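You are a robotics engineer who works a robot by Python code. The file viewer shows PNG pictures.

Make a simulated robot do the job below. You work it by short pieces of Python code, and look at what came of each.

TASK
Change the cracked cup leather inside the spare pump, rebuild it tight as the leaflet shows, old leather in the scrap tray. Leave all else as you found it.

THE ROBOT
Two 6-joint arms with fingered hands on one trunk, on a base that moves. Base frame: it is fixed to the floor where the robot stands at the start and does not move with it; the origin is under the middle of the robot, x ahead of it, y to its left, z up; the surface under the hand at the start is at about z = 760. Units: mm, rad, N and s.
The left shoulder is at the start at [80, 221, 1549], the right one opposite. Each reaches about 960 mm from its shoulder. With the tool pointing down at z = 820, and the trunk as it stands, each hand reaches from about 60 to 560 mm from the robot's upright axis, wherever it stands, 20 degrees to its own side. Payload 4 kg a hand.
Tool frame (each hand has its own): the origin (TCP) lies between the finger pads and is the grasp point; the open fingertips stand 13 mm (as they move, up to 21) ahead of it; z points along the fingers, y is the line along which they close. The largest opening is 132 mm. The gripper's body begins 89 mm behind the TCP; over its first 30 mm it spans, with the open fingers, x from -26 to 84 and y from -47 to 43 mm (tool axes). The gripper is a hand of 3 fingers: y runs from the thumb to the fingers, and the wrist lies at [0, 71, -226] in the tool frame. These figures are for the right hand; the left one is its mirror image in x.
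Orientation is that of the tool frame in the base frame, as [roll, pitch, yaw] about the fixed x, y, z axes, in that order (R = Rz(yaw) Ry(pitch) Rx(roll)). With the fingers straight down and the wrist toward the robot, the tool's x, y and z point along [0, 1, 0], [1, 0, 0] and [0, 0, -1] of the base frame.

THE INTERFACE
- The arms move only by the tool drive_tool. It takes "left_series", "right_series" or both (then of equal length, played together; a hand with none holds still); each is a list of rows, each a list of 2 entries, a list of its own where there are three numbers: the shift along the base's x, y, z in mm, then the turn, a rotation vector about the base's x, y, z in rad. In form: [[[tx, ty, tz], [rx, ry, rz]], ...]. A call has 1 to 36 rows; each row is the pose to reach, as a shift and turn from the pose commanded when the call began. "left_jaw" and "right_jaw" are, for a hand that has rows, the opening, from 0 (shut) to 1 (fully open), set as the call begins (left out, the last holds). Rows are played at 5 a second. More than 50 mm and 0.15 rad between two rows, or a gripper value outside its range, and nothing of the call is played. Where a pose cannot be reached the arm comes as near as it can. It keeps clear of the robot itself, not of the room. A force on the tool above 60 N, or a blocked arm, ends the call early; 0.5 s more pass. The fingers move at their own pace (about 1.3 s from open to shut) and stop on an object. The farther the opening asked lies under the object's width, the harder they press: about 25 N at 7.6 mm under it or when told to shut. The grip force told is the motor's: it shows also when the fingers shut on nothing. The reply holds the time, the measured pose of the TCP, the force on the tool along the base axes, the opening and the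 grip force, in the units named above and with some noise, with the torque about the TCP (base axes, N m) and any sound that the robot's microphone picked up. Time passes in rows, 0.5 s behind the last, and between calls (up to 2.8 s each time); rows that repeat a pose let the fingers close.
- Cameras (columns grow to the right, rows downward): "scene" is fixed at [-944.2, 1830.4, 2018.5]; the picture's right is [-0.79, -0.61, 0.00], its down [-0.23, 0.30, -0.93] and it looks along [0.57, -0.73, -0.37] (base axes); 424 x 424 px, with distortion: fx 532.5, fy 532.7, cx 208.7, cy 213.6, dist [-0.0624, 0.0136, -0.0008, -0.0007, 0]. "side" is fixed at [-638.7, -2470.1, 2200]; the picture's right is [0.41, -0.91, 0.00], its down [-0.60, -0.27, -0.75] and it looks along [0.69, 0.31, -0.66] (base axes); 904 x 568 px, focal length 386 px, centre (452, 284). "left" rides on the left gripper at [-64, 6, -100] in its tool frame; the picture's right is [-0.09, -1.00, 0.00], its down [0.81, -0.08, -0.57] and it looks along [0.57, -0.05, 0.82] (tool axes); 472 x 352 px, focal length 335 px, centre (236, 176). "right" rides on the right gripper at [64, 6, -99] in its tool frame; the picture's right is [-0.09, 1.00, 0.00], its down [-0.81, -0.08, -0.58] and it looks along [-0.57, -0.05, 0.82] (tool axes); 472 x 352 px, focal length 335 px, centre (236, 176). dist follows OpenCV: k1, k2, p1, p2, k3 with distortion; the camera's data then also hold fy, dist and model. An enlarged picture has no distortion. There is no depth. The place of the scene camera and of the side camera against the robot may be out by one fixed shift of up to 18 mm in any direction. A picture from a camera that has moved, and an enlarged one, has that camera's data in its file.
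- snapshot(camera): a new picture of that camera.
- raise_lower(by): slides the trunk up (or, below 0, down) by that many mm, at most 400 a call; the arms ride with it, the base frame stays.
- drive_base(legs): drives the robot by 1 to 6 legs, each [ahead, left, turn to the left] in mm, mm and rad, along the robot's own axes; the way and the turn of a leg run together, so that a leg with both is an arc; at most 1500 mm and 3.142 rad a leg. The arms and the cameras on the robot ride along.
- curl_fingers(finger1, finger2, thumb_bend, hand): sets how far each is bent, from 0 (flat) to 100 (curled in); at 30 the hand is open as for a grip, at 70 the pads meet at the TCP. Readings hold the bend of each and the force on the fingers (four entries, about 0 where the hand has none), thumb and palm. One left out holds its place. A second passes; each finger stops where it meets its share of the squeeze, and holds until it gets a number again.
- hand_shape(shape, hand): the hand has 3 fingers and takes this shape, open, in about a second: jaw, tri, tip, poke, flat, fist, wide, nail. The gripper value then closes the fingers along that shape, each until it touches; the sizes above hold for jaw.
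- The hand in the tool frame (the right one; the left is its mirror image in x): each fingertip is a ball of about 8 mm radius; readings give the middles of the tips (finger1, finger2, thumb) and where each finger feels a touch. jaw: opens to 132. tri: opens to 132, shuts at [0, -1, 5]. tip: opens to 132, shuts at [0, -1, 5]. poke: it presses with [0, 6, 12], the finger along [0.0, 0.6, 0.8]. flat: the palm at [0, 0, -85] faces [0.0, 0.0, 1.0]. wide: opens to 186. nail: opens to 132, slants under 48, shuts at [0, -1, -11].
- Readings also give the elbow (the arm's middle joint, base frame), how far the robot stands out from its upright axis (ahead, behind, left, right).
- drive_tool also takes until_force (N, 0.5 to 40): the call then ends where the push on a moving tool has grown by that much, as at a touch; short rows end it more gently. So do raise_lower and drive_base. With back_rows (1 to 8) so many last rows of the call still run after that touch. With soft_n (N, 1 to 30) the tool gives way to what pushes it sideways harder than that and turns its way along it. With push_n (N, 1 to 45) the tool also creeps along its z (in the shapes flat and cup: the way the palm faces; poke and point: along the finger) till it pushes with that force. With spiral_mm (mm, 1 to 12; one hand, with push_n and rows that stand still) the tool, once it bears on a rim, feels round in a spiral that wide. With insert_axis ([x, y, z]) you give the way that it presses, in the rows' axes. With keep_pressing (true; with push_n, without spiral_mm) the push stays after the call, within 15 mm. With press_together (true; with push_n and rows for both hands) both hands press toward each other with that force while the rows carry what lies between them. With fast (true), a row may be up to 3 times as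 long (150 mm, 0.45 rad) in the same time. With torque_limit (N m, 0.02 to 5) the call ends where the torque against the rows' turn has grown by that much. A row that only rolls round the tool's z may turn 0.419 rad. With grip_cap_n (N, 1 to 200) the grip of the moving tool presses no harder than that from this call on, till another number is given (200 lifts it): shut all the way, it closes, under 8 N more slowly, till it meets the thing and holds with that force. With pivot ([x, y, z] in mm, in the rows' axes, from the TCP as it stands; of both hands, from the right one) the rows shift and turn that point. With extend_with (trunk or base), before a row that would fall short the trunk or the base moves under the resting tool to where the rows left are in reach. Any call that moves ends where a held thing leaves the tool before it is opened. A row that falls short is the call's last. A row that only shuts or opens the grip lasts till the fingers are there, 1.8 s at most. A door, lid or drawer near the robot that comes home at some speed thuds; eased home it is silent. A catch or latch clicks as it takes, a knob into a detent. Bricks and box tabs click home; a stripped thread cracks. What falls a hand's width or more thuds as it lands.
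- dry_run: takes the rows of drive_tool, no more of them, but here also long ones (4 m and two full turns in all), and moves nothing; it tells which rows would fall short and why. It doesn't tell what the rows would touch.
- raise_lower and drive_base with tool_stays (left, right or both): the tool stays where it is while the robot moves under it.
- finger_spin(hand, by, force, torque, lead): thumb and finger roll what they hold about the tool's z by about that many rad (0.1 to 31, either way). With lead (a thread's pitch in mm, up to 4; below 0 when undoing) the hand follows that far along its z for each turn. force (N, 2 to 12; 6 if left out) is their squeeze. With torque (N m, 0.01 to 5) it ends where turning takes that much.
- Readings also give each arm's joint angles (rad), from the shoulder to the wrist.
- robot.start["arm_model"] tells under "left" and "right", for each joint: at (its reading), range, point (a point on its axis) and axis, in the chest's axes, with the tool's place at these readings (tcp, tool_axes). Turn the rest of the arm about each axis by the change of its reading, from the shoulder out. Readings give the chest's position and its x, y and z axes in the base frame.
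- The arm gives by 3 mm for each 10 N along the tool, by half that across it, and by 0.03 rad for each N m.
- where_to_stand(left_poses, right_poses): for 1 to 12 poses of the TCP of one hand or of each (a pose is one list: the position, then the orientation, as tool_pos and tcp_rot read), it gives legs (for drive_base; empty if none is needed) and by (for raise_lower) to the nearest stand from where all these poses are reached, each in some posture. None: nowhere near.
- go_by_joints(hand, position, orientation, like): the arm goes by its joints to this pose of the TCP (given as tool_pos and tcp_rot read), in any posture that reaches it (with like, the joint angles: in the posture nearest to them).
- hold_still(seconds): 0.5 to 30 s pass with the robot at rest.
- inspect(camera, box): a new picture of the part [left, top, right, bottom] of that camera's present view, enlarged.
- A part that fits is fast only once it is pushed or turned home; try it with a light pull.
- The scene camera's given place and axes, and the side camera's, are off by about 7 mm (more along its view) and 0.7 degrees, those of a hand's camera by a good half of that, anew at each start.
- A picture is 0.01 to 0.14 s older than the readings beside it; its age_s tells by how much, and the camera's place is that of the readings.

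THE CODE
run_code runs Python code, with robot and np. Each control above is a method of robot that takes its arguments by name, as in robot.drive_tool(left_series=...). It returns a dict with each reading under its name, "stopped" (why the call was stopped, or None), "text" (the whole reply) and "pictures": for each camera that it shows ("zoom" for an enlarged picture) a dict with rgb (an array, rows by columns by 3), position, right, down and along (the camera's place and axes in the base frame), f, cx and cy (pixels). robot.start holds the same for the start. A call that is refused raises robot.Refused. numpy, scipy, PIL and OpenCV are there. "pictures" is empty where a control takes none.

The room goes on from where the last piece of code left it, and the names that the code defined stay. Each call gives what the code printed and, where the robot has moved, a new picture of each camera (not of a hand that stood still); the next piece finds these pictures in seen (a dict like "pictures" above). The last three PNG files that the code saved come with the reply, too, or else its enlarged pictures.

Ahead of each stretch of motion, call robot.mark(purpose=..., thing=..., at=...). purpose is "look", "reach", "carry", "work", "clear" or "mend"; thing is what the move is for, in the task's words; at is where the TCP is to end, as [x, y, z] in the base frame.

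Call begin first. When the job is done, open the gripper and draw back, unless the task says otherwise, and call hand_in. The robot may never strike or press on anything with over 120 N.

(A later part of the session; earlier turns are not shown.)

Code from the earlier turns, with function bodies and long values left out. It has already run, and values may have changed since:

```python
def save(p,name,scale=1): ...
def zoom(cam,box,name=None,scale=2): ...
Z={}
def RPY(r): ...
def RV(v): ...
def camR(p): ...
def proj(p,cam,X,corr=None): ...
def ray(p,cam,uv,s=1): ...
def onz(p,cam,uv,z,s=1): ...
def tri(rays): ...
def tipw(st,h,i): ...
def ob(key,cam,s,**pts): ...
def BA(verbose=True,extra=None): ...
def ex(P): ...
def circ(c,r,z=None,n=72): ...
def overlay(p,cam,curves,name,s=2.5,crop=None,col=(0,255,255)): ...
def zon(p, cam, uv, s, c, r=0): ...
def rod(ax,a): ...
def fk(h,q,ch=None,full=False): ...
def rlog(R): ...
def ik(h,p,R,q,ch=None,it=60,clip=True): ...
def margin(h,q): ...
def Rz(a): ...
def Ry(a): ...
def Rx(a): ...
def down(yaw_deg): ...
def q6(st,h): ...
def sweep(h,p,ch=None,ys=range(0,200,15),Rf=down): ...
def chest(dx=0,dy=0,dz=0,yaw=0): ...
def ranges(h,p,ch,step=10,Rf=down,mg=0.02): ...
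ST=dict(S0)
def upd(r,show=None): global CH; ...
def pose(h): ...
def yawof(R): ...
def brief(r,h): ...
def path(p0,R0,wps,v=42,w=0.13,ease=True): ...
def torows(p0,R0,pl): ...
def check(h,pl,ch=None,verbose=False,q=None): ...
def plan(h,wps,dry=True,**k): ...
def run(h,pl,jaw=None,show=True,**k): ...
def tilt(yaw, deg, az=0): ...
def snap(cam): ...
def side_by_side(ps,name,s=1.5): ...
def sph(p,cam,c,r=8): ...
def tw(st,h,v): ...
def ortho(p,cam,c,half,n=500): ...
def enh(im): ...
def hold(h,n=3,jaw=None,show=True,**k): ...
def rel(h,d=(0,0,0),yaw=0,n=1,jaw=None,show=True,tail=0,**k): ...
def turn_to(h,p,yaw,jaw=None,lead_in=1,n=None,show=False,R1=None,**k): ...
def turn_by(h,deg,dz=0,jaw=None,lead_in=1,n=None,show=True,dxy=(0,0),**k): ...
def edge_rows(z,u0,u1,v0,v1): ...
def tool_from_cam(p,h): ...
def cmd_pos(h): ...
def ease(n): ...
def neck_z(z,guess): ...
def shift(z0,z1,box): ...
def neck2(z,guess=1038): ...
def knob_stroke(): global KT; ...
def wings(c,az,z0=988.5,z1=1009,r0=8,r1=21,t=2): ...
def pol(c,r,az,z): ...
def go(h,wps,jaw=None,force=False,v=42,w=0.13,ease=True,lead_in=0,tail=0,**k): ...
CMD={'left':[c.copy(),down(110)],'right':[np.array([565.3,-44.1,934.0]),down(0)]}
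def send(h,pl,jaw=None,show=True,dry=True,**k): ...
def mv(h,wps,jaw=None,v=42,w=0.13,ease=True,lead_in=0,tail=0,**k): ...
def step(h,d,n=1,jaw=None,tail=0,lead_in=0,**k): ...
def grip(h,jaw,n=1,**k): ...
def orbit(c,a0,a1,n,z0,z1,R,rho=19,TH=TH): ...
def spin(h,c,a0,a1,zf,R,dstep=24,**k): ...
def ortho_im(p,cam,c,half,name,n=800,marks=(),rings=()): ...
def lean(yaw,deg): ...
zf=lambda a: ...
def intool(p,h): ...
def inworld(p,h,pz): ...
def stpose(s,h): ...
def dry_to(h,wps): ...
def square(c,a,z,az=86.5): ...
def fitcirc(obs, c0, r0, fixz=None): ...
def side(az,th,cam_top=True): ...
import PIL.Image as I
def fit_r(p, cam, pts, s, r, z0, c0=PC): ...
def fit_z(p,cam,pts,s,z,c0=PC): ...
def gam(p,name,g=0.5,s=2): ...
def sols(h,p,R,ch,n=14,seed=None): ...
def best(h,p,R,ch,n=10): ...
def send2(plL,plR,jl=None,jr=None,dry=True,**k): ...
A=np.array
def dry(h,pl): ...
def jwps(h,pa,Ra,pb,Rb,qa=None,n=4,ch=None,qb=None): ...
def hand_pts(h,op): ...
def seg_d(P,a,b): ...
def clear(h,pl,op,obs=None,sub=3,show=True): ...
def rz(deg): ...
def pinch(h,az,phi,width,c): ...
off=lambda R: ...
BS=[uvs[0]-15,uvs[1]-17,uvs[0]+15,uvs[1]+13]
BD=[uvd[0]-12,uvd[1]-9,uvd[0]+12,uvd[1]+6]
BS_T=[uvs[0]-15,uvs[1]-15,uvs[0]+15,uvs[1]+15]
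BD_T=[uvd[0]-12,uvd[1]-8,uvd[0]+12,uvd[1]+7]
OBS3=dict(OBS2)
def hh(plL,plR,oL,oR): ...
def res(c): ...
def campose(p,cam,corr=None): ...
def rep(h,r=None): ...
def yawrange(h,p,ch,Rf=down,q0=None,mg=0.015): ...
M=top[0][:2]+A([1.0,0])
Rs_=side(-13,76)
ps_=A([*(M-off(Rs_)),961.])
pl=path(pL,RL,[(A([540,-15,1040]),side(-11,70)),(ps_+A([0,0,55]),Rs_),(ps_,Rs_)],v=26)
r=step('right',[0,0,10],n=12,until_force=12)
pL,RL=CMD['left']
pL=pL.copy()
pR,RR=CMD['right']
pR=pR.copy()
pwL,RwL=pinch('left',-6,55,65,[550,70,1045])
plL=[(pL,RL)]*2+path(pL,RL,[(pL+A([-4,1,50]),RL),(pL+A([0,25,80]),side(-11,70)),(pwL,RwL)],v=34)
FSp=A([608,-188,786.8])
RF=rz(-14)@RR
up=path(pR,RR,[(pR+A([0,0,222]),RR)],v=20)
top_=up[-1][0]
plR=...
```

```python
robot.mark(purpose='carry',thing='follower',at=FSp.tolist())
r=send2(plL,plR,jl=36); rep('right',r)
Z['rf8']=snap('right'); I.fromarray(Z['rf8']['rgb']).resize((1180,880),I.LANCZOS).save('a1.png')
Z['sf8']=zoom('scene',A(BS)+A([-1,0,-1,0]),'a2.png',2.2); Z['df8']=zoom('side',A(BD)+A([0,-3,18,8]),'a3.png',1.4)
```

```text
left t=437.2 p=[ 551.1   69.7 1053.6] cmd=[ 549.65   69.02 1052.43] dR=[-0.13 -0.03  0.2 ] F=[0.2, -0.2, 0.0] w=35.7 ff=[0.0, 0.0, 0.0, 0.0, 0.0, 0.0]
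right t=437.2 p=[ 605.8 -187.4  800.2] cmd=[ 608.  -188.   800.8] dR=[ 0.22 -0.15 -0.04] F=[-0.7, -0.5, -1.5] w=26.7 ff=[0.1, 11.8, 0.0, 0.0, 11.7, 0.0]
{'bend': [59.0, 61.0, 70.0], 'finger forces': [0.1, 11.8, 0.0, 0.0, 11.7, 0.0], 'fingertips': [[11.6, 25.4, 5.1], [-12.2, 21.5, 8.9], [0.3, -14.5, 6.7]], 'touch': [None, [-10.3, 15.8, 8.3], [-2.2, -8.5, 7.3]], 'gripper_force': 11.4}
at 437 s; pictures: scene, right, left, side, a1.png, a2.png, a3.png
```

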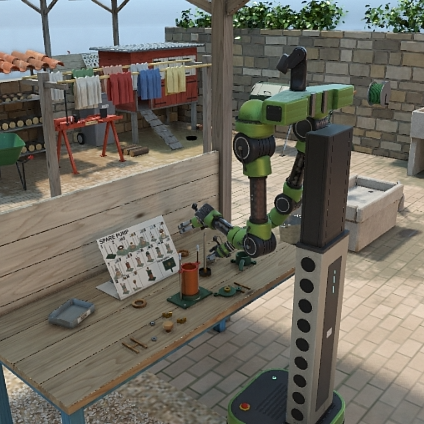

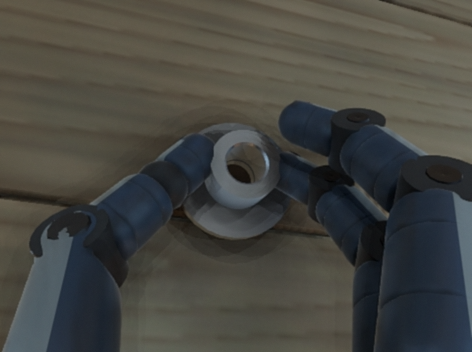

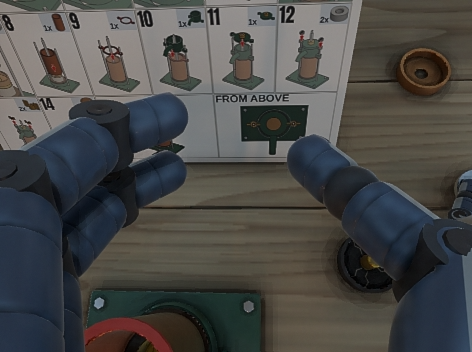

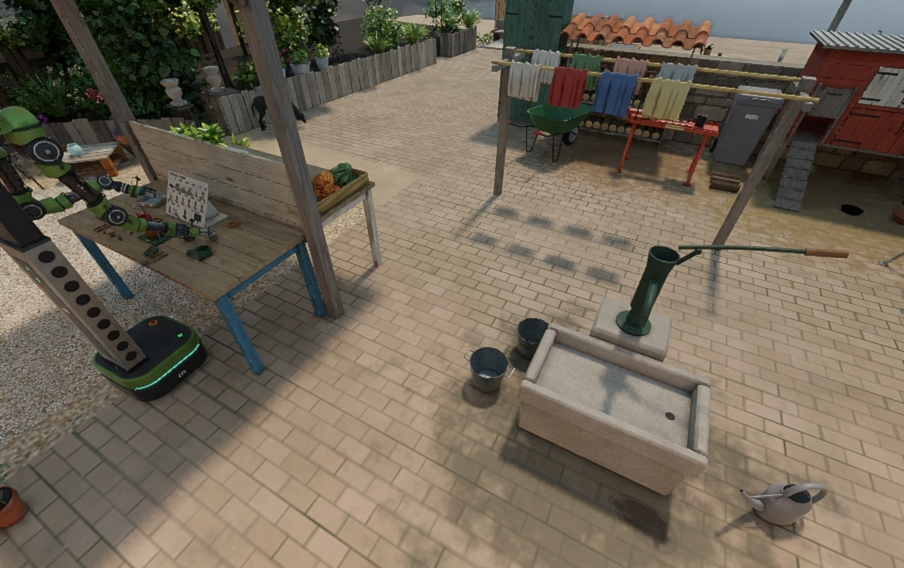

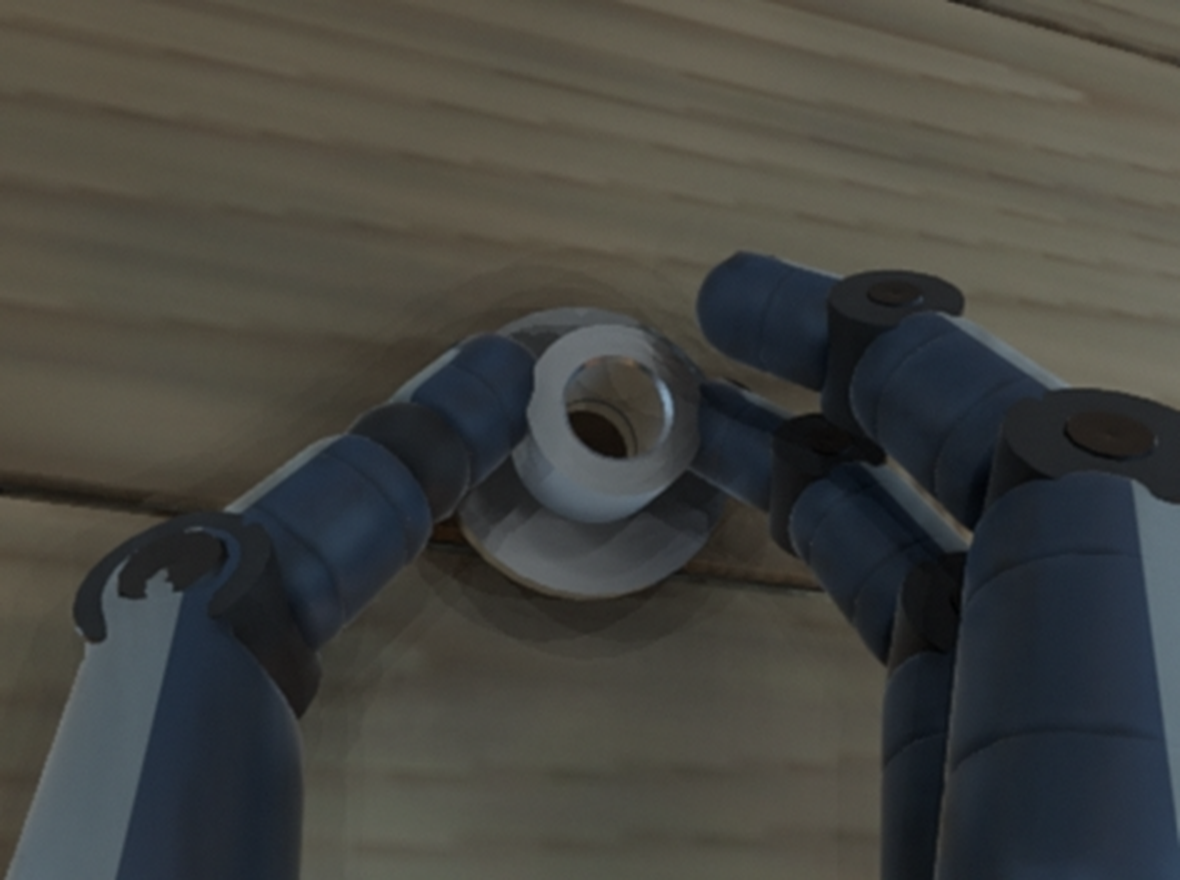

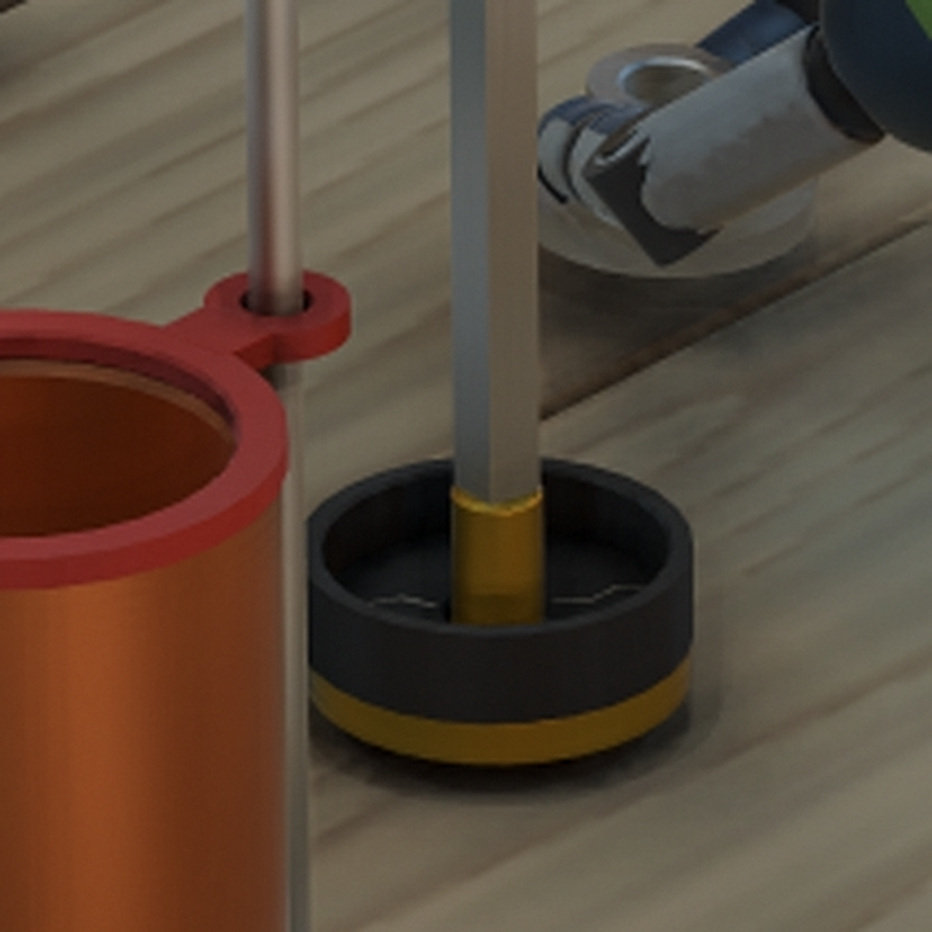

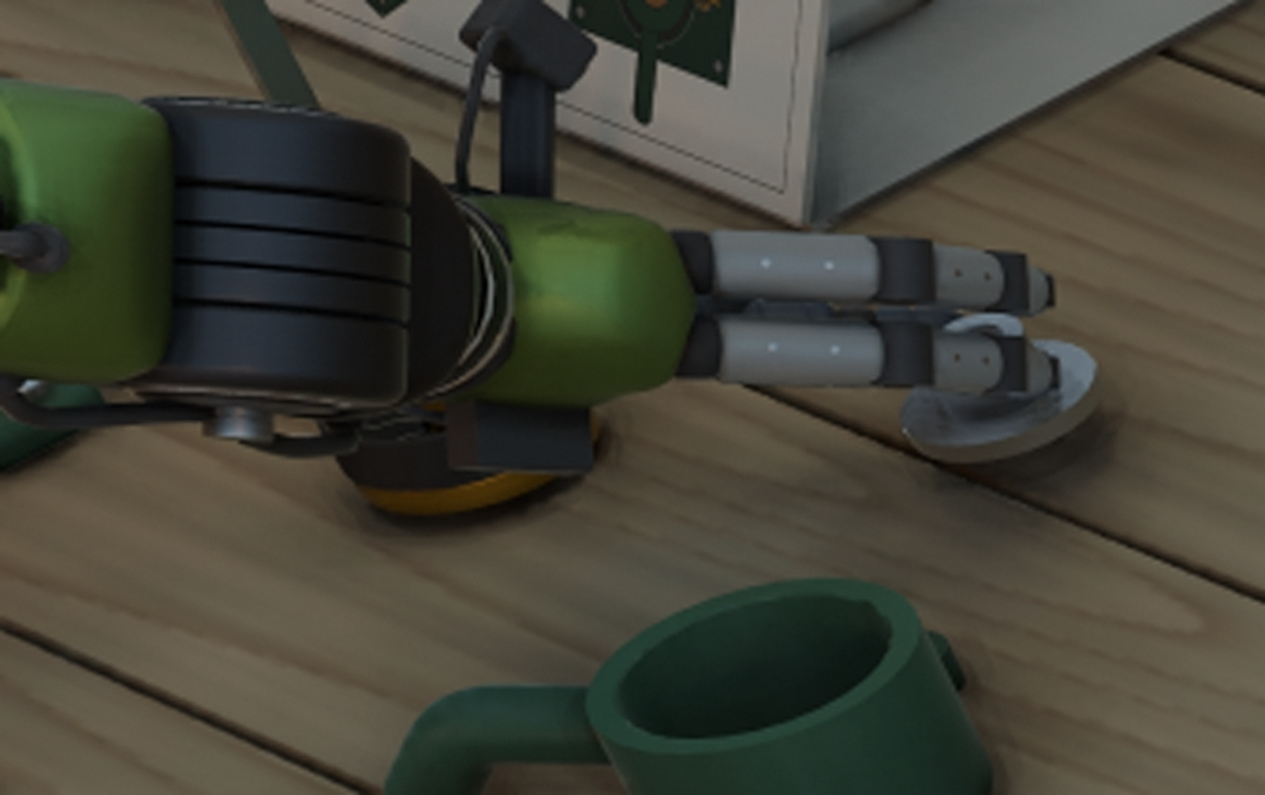

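```python
r=step('right',[0,0,-17],n=9,until_force=3); rep('right',r)
Z['rf9z']=zoom('right',[136,80,336,230],'a1.png',2.5); Z['sf9']=zoom('scene',A(BS)+A([3,-5,3,-5]),'a2.png',2.2)
```

```text
t=439.3 p=[ 605.7 -186.3  785.9] cmd=[ 608.  -188.   783.8] yaw=-85.9 dR=[ 0.23 -0.01  0.05] F=[-0.2, 0.1, -0.9] Fm=None T=[0.03, 0.03, 0.0] w=26.8 ff=[0.0, 12.3, 0.0, 0.0, 11.9, 0.0]  
{'bend': [59.0, 61.0, 70.0], 'finger forces': [0.0, 12.3, 0.0, 0.0, 11.9, 0.0], 'fingertips': [[11.6, 25.4, 5.1], [-12.2, 21.5, 8.9], [0.3, -14.5, 6.7]], 'touch': [None, [-10.5, 15.8, 7.9], [-1.3, -8.5, 7.3]], 'gripper_force': 12.2}
at 439 s; pictures: scene, right, side, a1.png, a2.png
```

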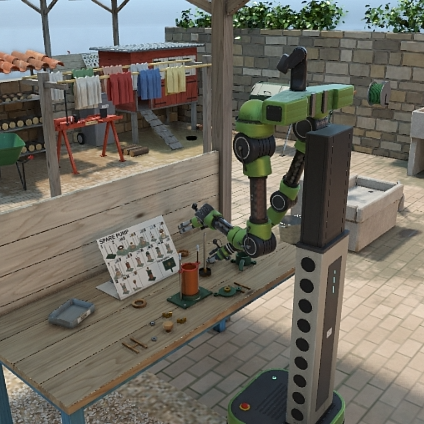

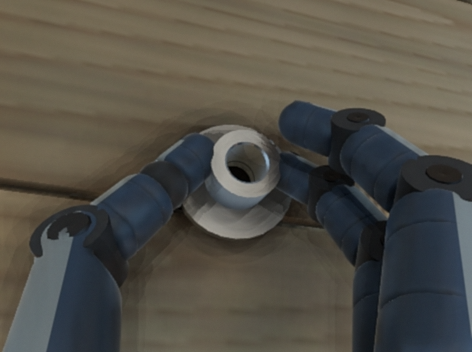

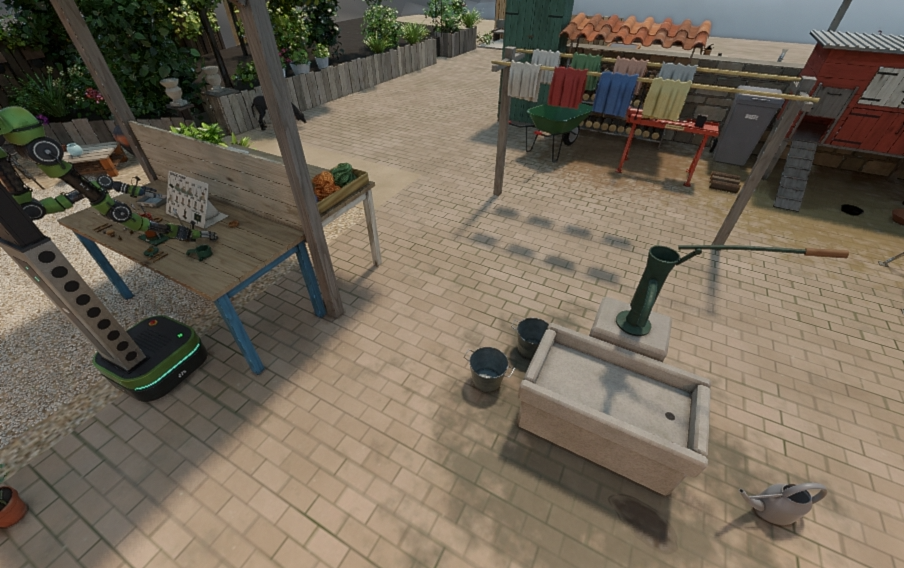

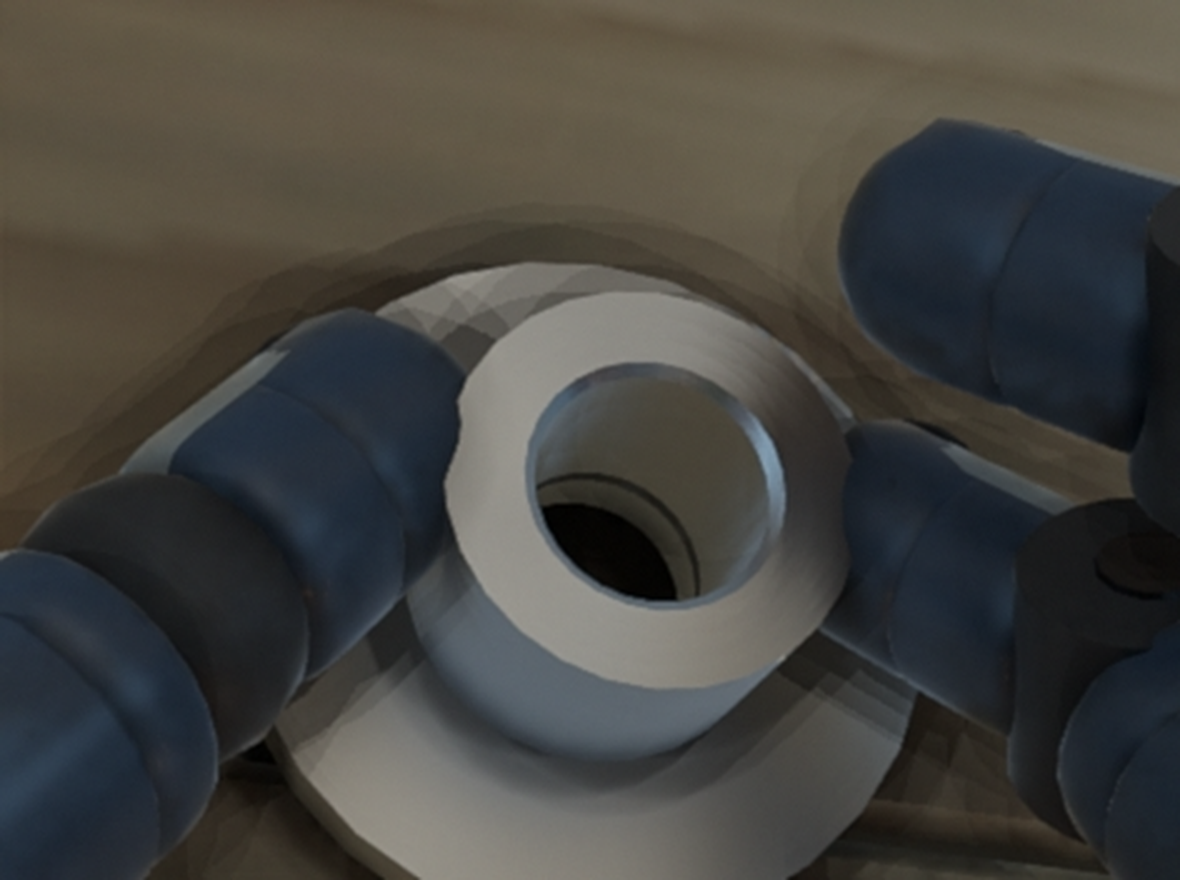

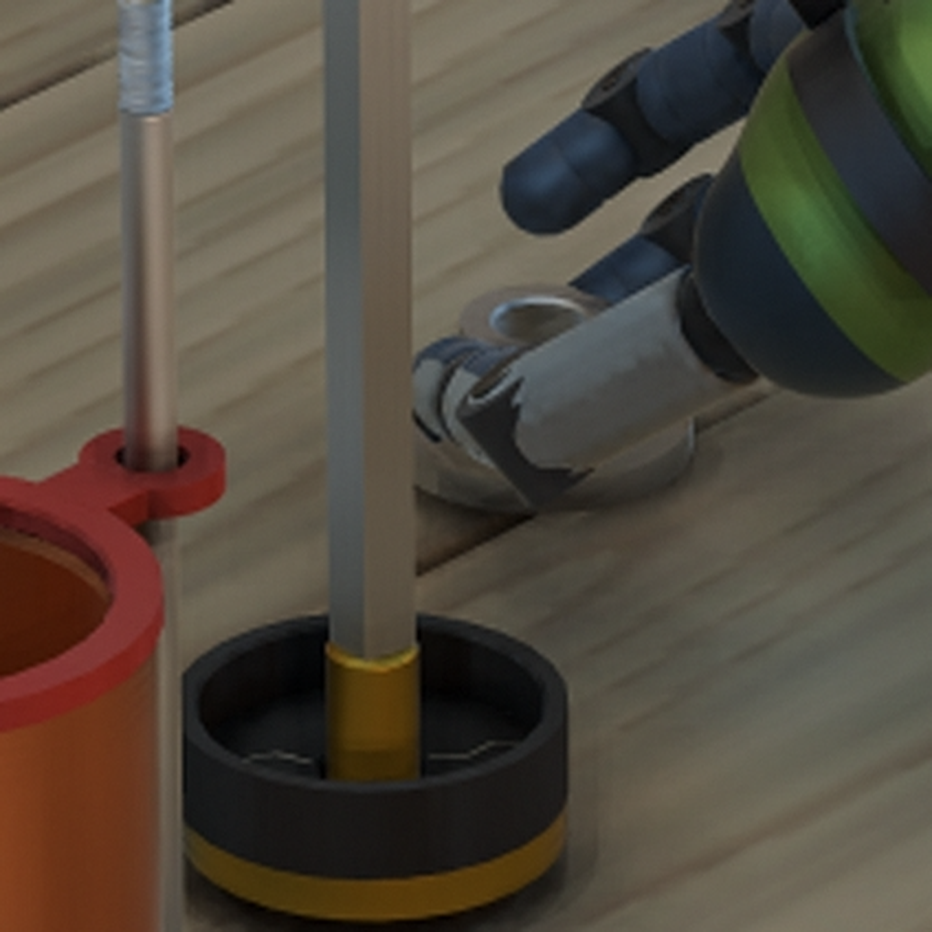

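```python
FOLL_SET=[CMD['right'][0].copy(),CMD['right'][1].copy()]
M=tri([ray(Z['sf8'],'scene',(498,497),2.2),ray(Z['df6'],'side',(540,355),1.2)])[0]; print(M)
M=A([537.3,-56.8])
pR,RR=CMD['right']; pR=pR.copy(); pL,RL=CMD['left']; pL=pL.copy()
pn,Rn_=pinch('right',4,55,65,[781,-174,771.5])
plR=[(pR,RR)]*2+path(pR,RR,[(pR+A([0,0,30]),RR),(A([660,-185,930]),Rn_),(pn+A([-35,-2,270]),Rn_)],v=34)
AZL=-8; uL=A([np.cos(np.radians(AZL)),np.sin(np.radians(AZL)),0])
po,Ro=pinch('left',AZL,55,65,[*M,779])
plL=path(pL,RL,[(po+A([-8,50,255]),Ro),(po-uL*22+A([0,3,205]),Ro),(po-uL*14+A([0,0,100]),Ro),(po+A([0,0,22]),Ro)],v=30)
OBS3['rod']=([*M,790],[*M,987],6.5)
print(len(plL),len(plR),hh(plL,plR,85,42)); clear('left',plL,85,OBS3); clear('left',[(po,Ro)],60,OBS3)
for p_,R_ in plL: print(p_)
```

```text
[535.88 -55.94 795.3 ]
14 14 21.8
{'TL': (115.0, 0), 'TR': (70.8, 2), 'barrel': (89.0, 13), 'rod': (25.0, 13), 'head': (132.8, 13)} zmin 789.7
{'TL': (174.0, 0), 'TR': (75.9, 0), 'barrel': (84.4, 0), 'rod': (21.8, 0), 'head': (131.4, 0)} zmin 769.4
[ 547.91   62.23 1052.35]
[ 542.63   41.95 1051.14]
[ 535.44   15.18 1047.2 ]
[ 527.98  -10.89 1040.29]
[ 521.02  -32.76 1024.52]
[ 515.91  -48.66 1002.23]
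[515.5  -52.97 974.78]
[517.2  -54.22 946.86]
[519.67 -54.99 918.97]
[522.55 -55.69 891.13]
[526.14 -56.49 863.37]
[531.1  -57.19 835.81]
[535.41 -57.64 815.26]
[536.92 -57.77 808.43]
at 439 s; pictures: none, as the robot has not moved
```

```python
robot.mark(purpose='reach',thing='old cup leather',at=po.tolist())
r=send2(plL+[plL[-1]],plR,jl=82,jr=42)
Z['lo1']=snap('left'); Z['lo1z']=zoom('left',[116,70,356,250]); Z['so1']=zoom('scene',A(BS)+A([1,0,1,0]),'a2.png',2.2); Z['do1']=zoom('side',A(BD)+A([0,-3,18,8]),'a3.png',1.4)
pw=inworld(Z['lo1z'],'left',CMD['left'])
overlay(Z['lo1z'],'left',[circ(M,32.4,786),circ(M,7.2,795.5)]+[tipw(ST,'left',i) for i in range(3)],'a1.png',2.5)
Z['rn0']=snap('right')
```

```text
left t=442.7 p=[537.9 -57.7 807.4] cmd=[536.92 -57.77 808.43] dR=[-0.14 -0.26  0.46] F=[0.5, -0.6, -0.4] w=82.1 ff=[0.0, 0.0, 0.0, 0.0, 0.1, 0.1]
right t=442.7 p=[ 743.3 -174.2 1049.2] cmd=[ 745.69 -175.   1048.93] dR=[ 0.27  0.24 -0.07] F=[-0.4, -0.4, 0.2] w=41.1 ff=[0.1, 0.1, 0.1, 0.0, 0.0, 0.0]
at 443 s; pictures: scene, right, left, side, a2.png, a3.png, a1.png
```

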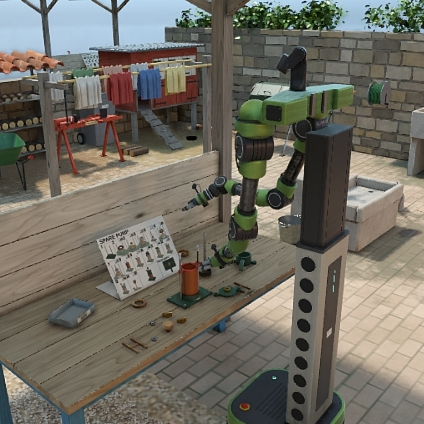

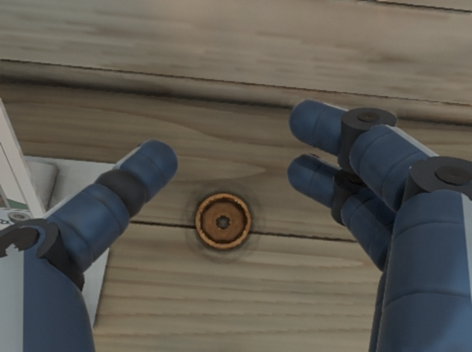

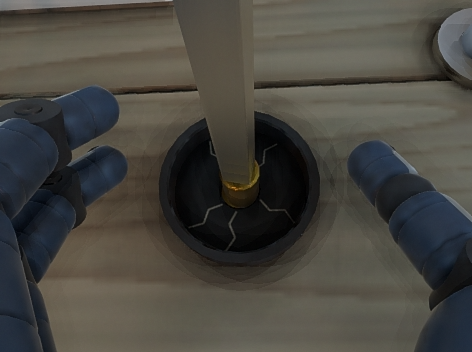

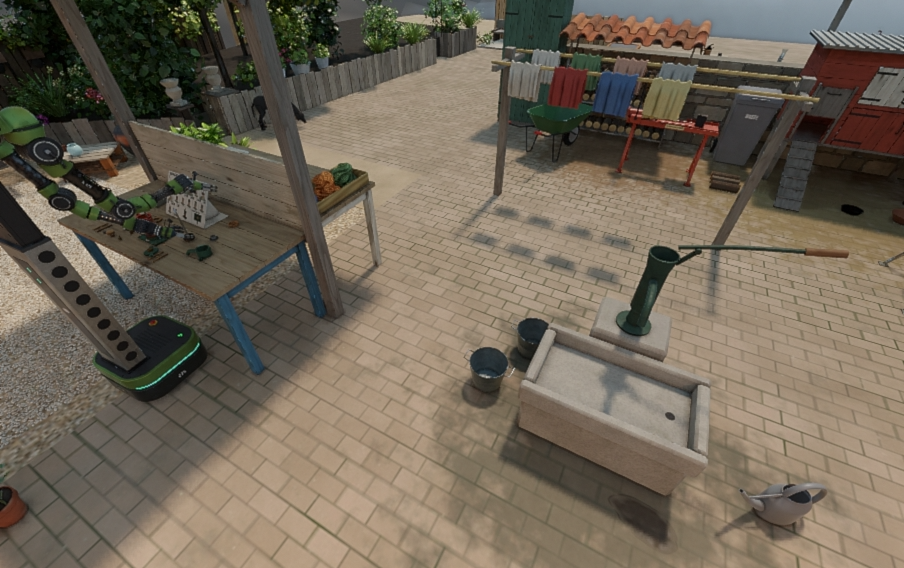

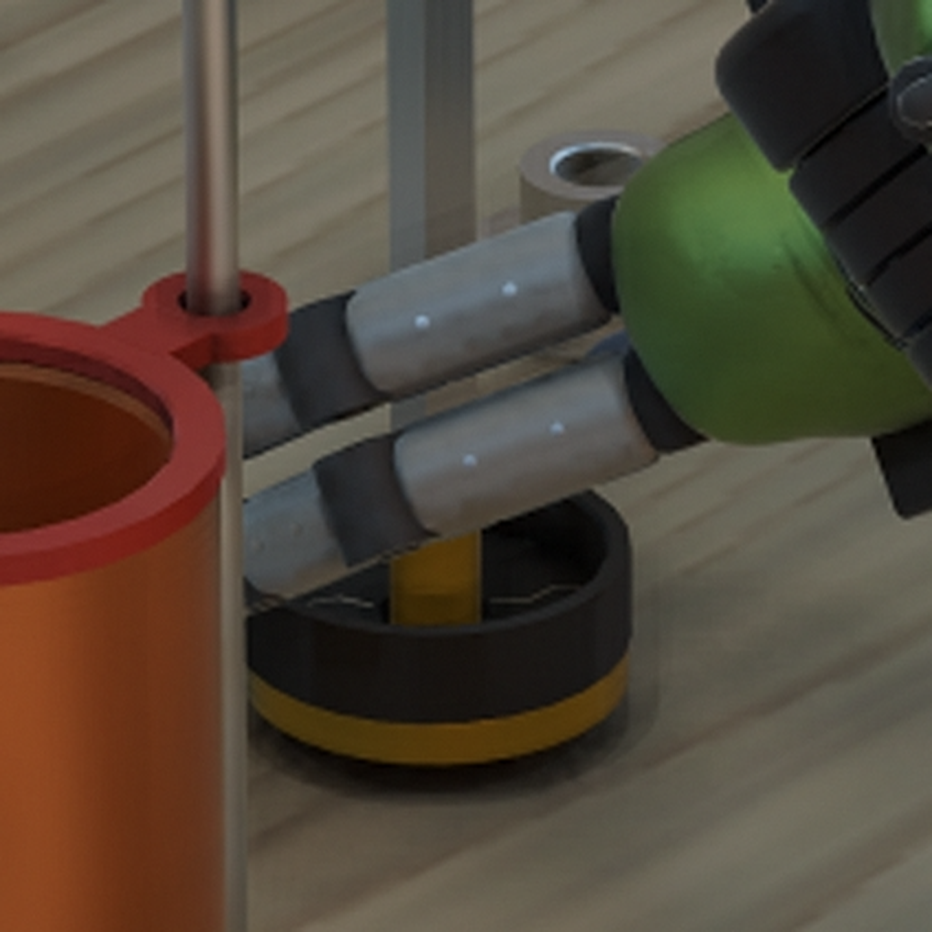

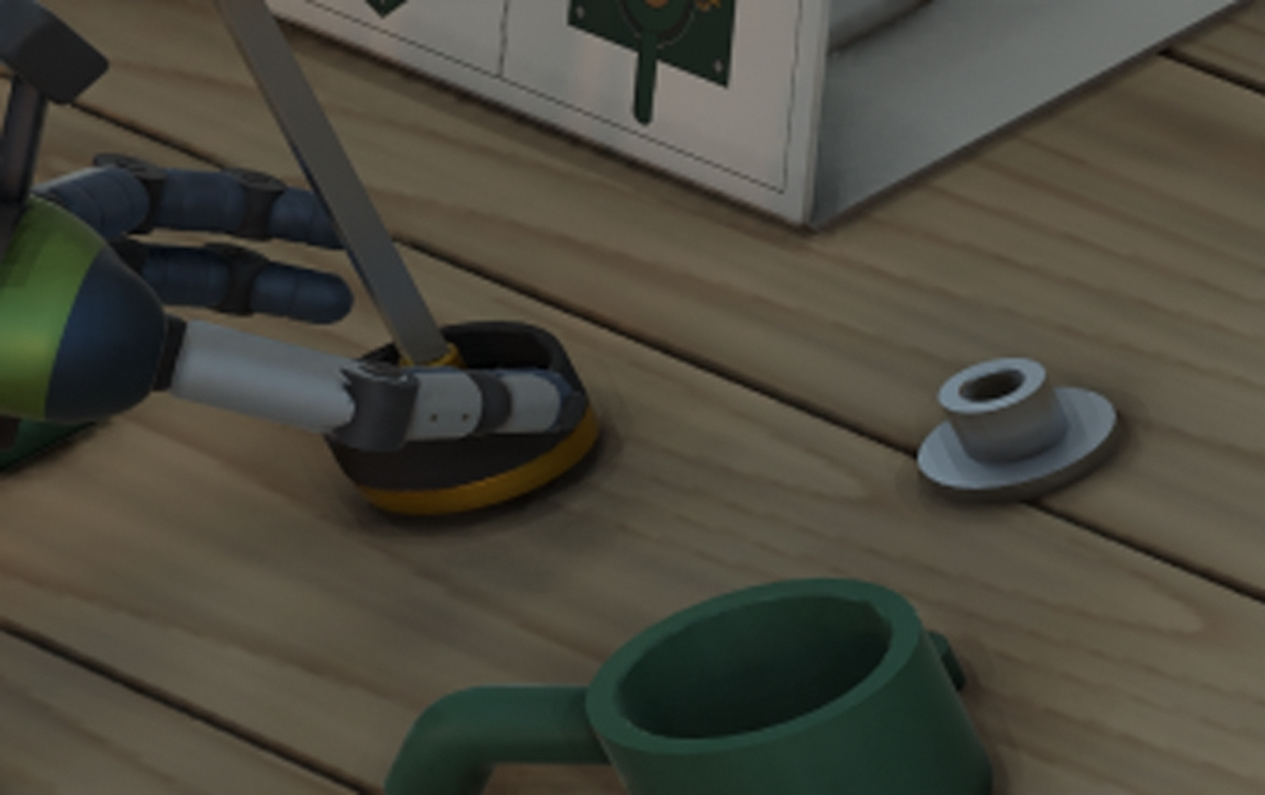

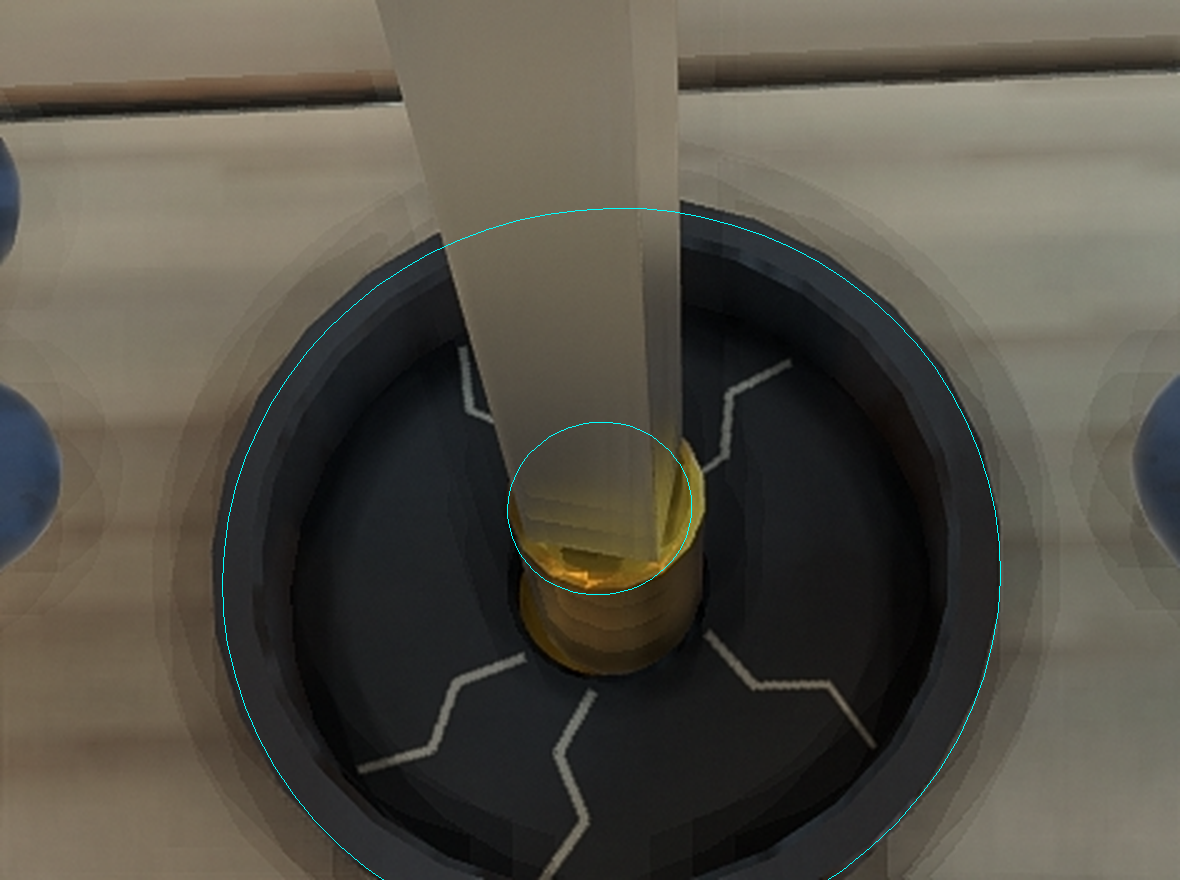

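```python
po,Ro=pinch('left',AZL,55,65,[537.0,-56.4,779.8])
r=mv('left',[(po,Ro)],v=10)
r=grip('left',59,n=2,grip_cap_n=14); rep('left',r); print([tipw(ST,'left',i).round(1) for i in range(3)])
Z['lo2']=snap('left')
if min(r['left_finger forces'][1],r['left_finger forces'][4])>2:
    robot.mark(purpose='work',thing='old cup leather',at=(po+A([0,0,235])).tolist())
    r=step('left',[0,0,6],n=4,tail=2); rep('left',r)
Z['lo3']=snap('left'); side_by_side([Z['lo2'],Z['lo3']],'a1.png',2)
Z['so3']=zoom('scene',A(BS)+A([1,0,1,0]),'a2.png',2.2); Z['do3']=zoom('side',BD,'a3.png',1.2)
```

```text
t=444.1 p=[536.6 -57.4 787.3] cmd=[536.62 -57.37 787.23] yaw=82.4 dR=[-0.23 -0.41  0.3 ] F=[0.2, 0.2, 0.8] Fm=None T=[-0.04, 0.01, 0.05] w=82.1 ff=[0.0, 0.1, 0.1, 0.0, 0.0, 0.1]  
t=445.5 p=[536.6 -57.3 787.3] cmd=[536.62 -57.37 787.23] yaw=82.4 dR=[-0.03 -0.24  0.37] F=[0.3, 1.1, 1.1] Fm=[-0.06, -0.38, -0.01] T=[0.02, 0.07, -0.04] w=59.6 ff=[0.0, 0.5, 0.0, 0.1, 0.4, 0.0]  
{'bend': [53.0, 52.0, 52.0], 'finger forces': [0.0, 0.5, 0.0, 0.1, 0.4, 0.0], 'fingertips': [[-11.7, 36.0, 4.7], [12.7, 38.0, 5.4], [-0.5, -39.1, 3.6]], 'touch': [None, [9.9, 31.4, 4.8], None], 'gripper_force': 0.1}
[array([551.6, -24.3, 799.1]), array([539. , -17.8, 779.1]), array([534.7, -95.9, 780.4])]
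at 446 s; pictures: scene, left, side, a1.png, a2.png, a3.png
```

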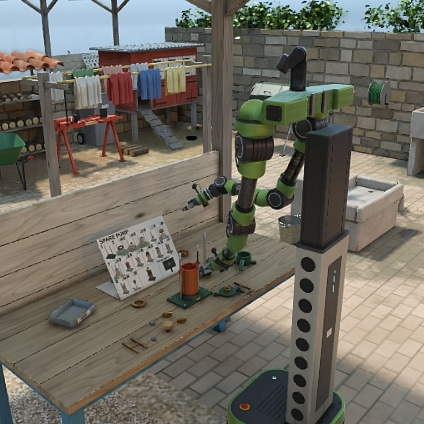

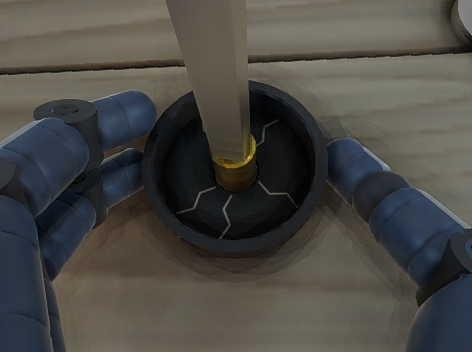

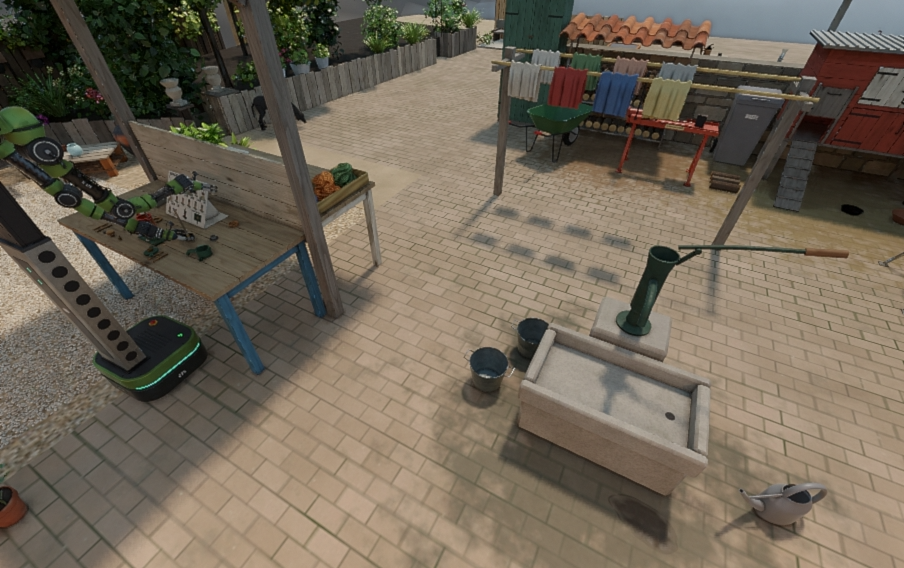

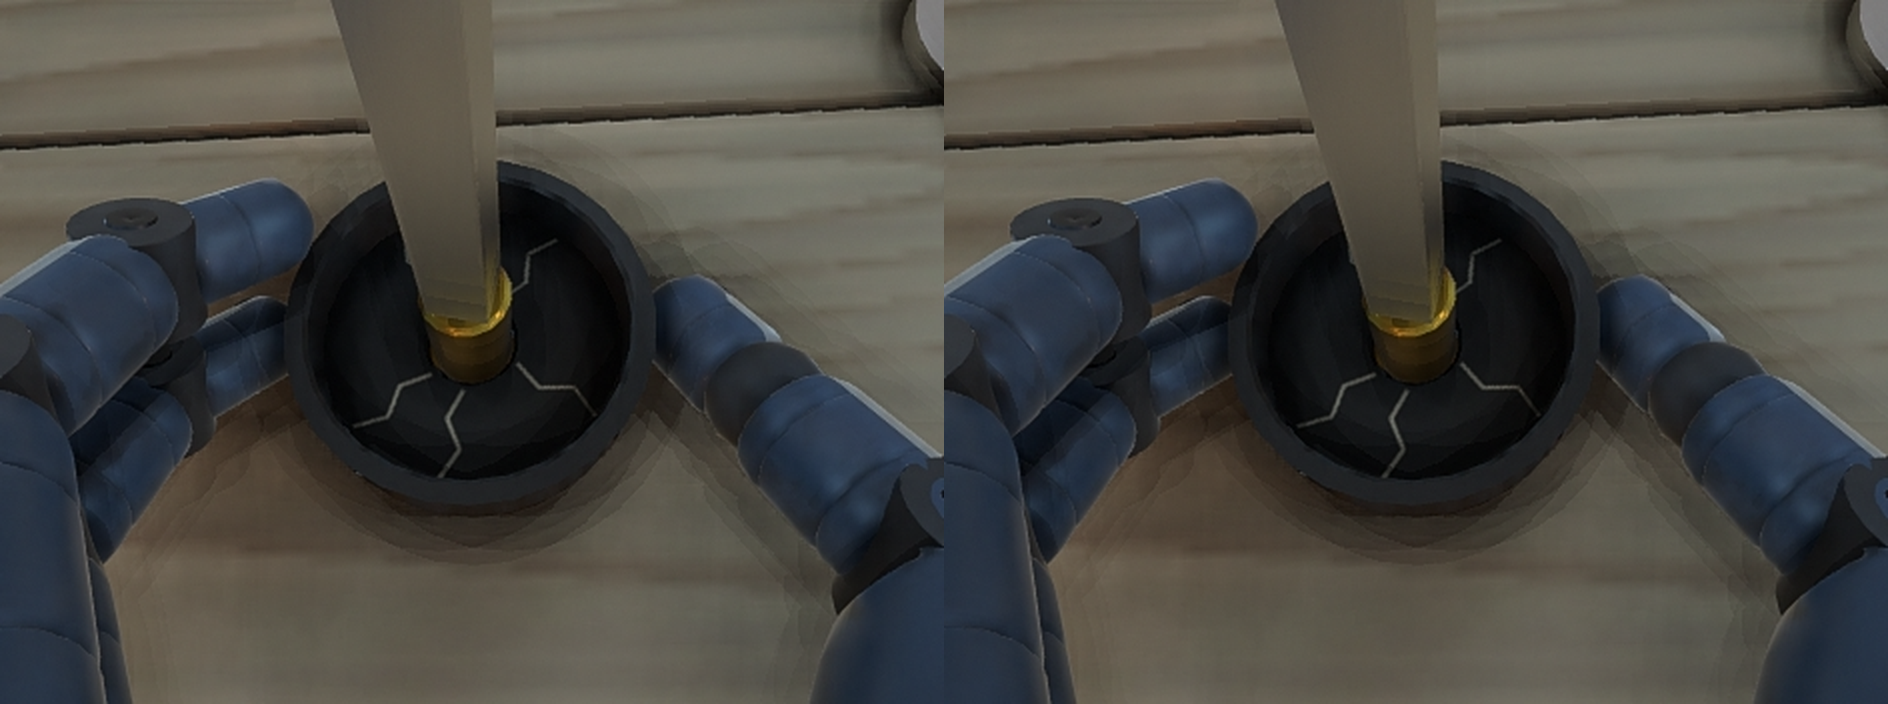

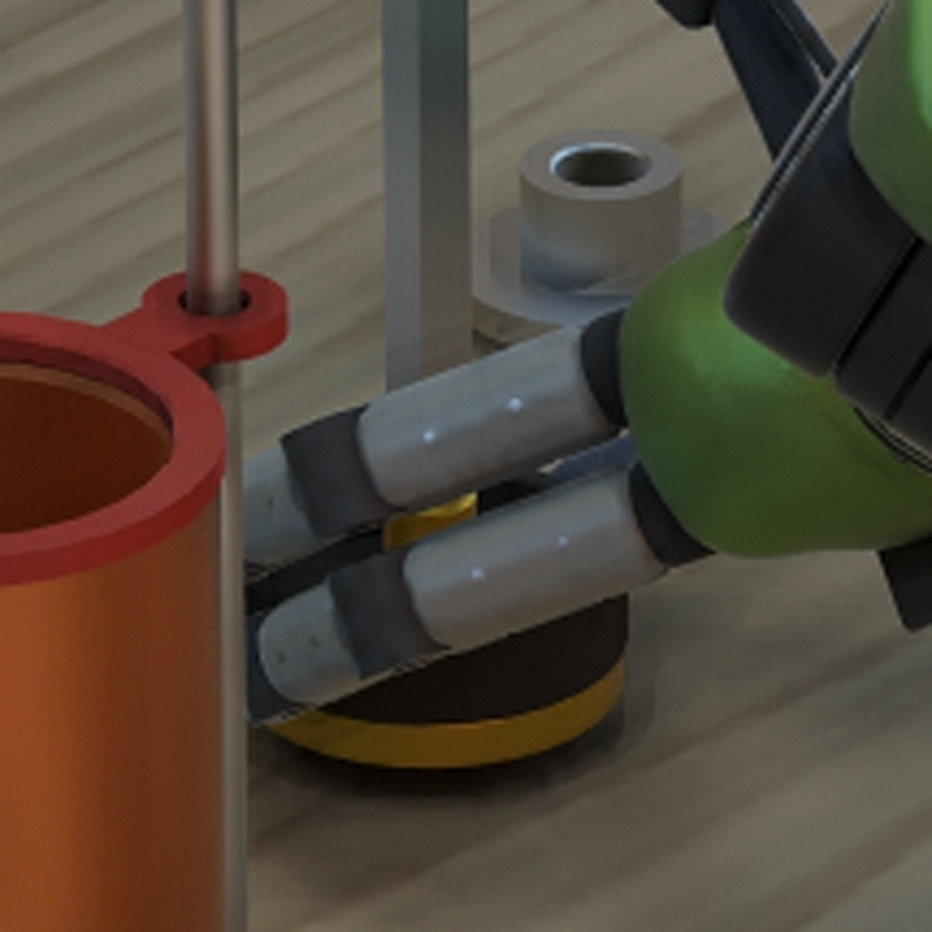

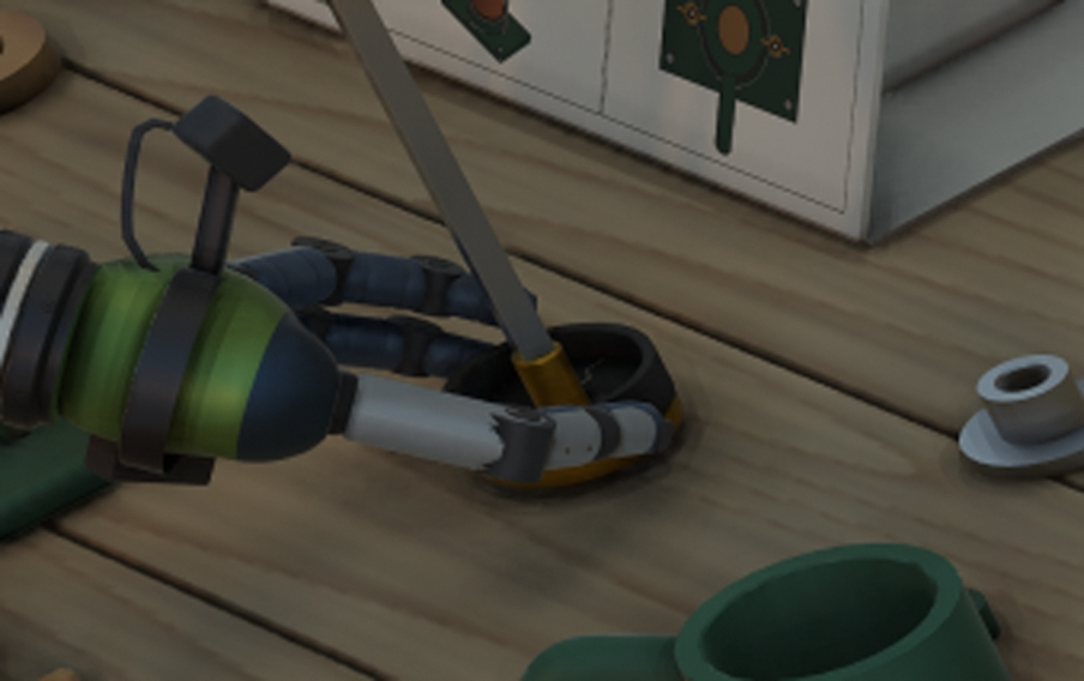

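```python
r=grip('left',53,n=2); rep('left',r); print([tipw(ST,'left',i).round(1) for i in range(3)])
Z['lo2']=snap('left')
if min(r['left_finger forces'][1],r['left_finger forces'][4])>2:
    robot.mark(purpose='work',thing='old cup leather',at=(po+A([0,0,235])).tolist())
    r=step('left',[0,0,7],n=4,tail=2); rep('left',r)
Z['lo3']=snap('left'); side_by_side([Z['lo2'],Z['lo3']],'a1.png',2)
Z['so3']=zoom('scene',A(BS)+A([1,0,1,0]),'a2.png',2.2); Z['do3']=zoom('side',BD,'a3.png',1.2)
```

```text
t=446.7 p=[536.6 -57.2 787.2] cmd=[536.62 -57.37 787.23] yaw=82.3 dR=[-0.22 -0.18  0.32] F=[-1.1, -0.3, -0.5] Fm=[-0.2, -0.44, 0.0] T=[0.01, 0.04, -0.01] w=54.1 ff=[0.0, 3.0, 0.1, 0.0, 3.2, 0.0]  
{'bend': [57.0, 52.0, 53.0], 'finger forces': [0.0, 3.0, 0.1, 0.0, 3.2, 0.0], 'fingertips': [[-12.1, 30.5, 4.7], [12.4, 39.1, 4.7], [-0.5, -35.9, 4.6]], 'touch': [None, [10.1, 31.6, 5.9], [0.4, -29.4, 4.0]], 'gripper_force': 2.4}
[array([551.2, -29.6, 798.4]), array([538.8, -16.7, 779.6]), array([535.9, -92.7, 780.3])]
t=448.5 p=[537.2 -57.2 793.9] cmd=[536.62 -57.37 794.23] yaw=82.3 dR=[-0.22 -0.18  0.32] F=[0.1, -0.4, -0.7] Fm=[-0.1, 0.02, 0.12] T=[0.02, 0.0, -0.01] w=54.6 ff=[0.0, 2.9, 0.0, 0.1, 2.8, 0.0]  
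{'bend': [57.0, 52.0, 53.0], 'finger forces': [0.0, 2.9, 0.0, 0.1, 2.8, 0.0], 'fingertips': [[-12.1, 30.5, 4.7], [12.2, 37.7, 4.6], [0.3, -37.5, 3.5]], 'touch': [None, [10.3, 31.2, 5.4], [0.9, -29.4, 3.6]], 'gripper_force': 3.8}
at 449 s; pictures: scene, left, side, a1.png, a2.png, a3.png
```

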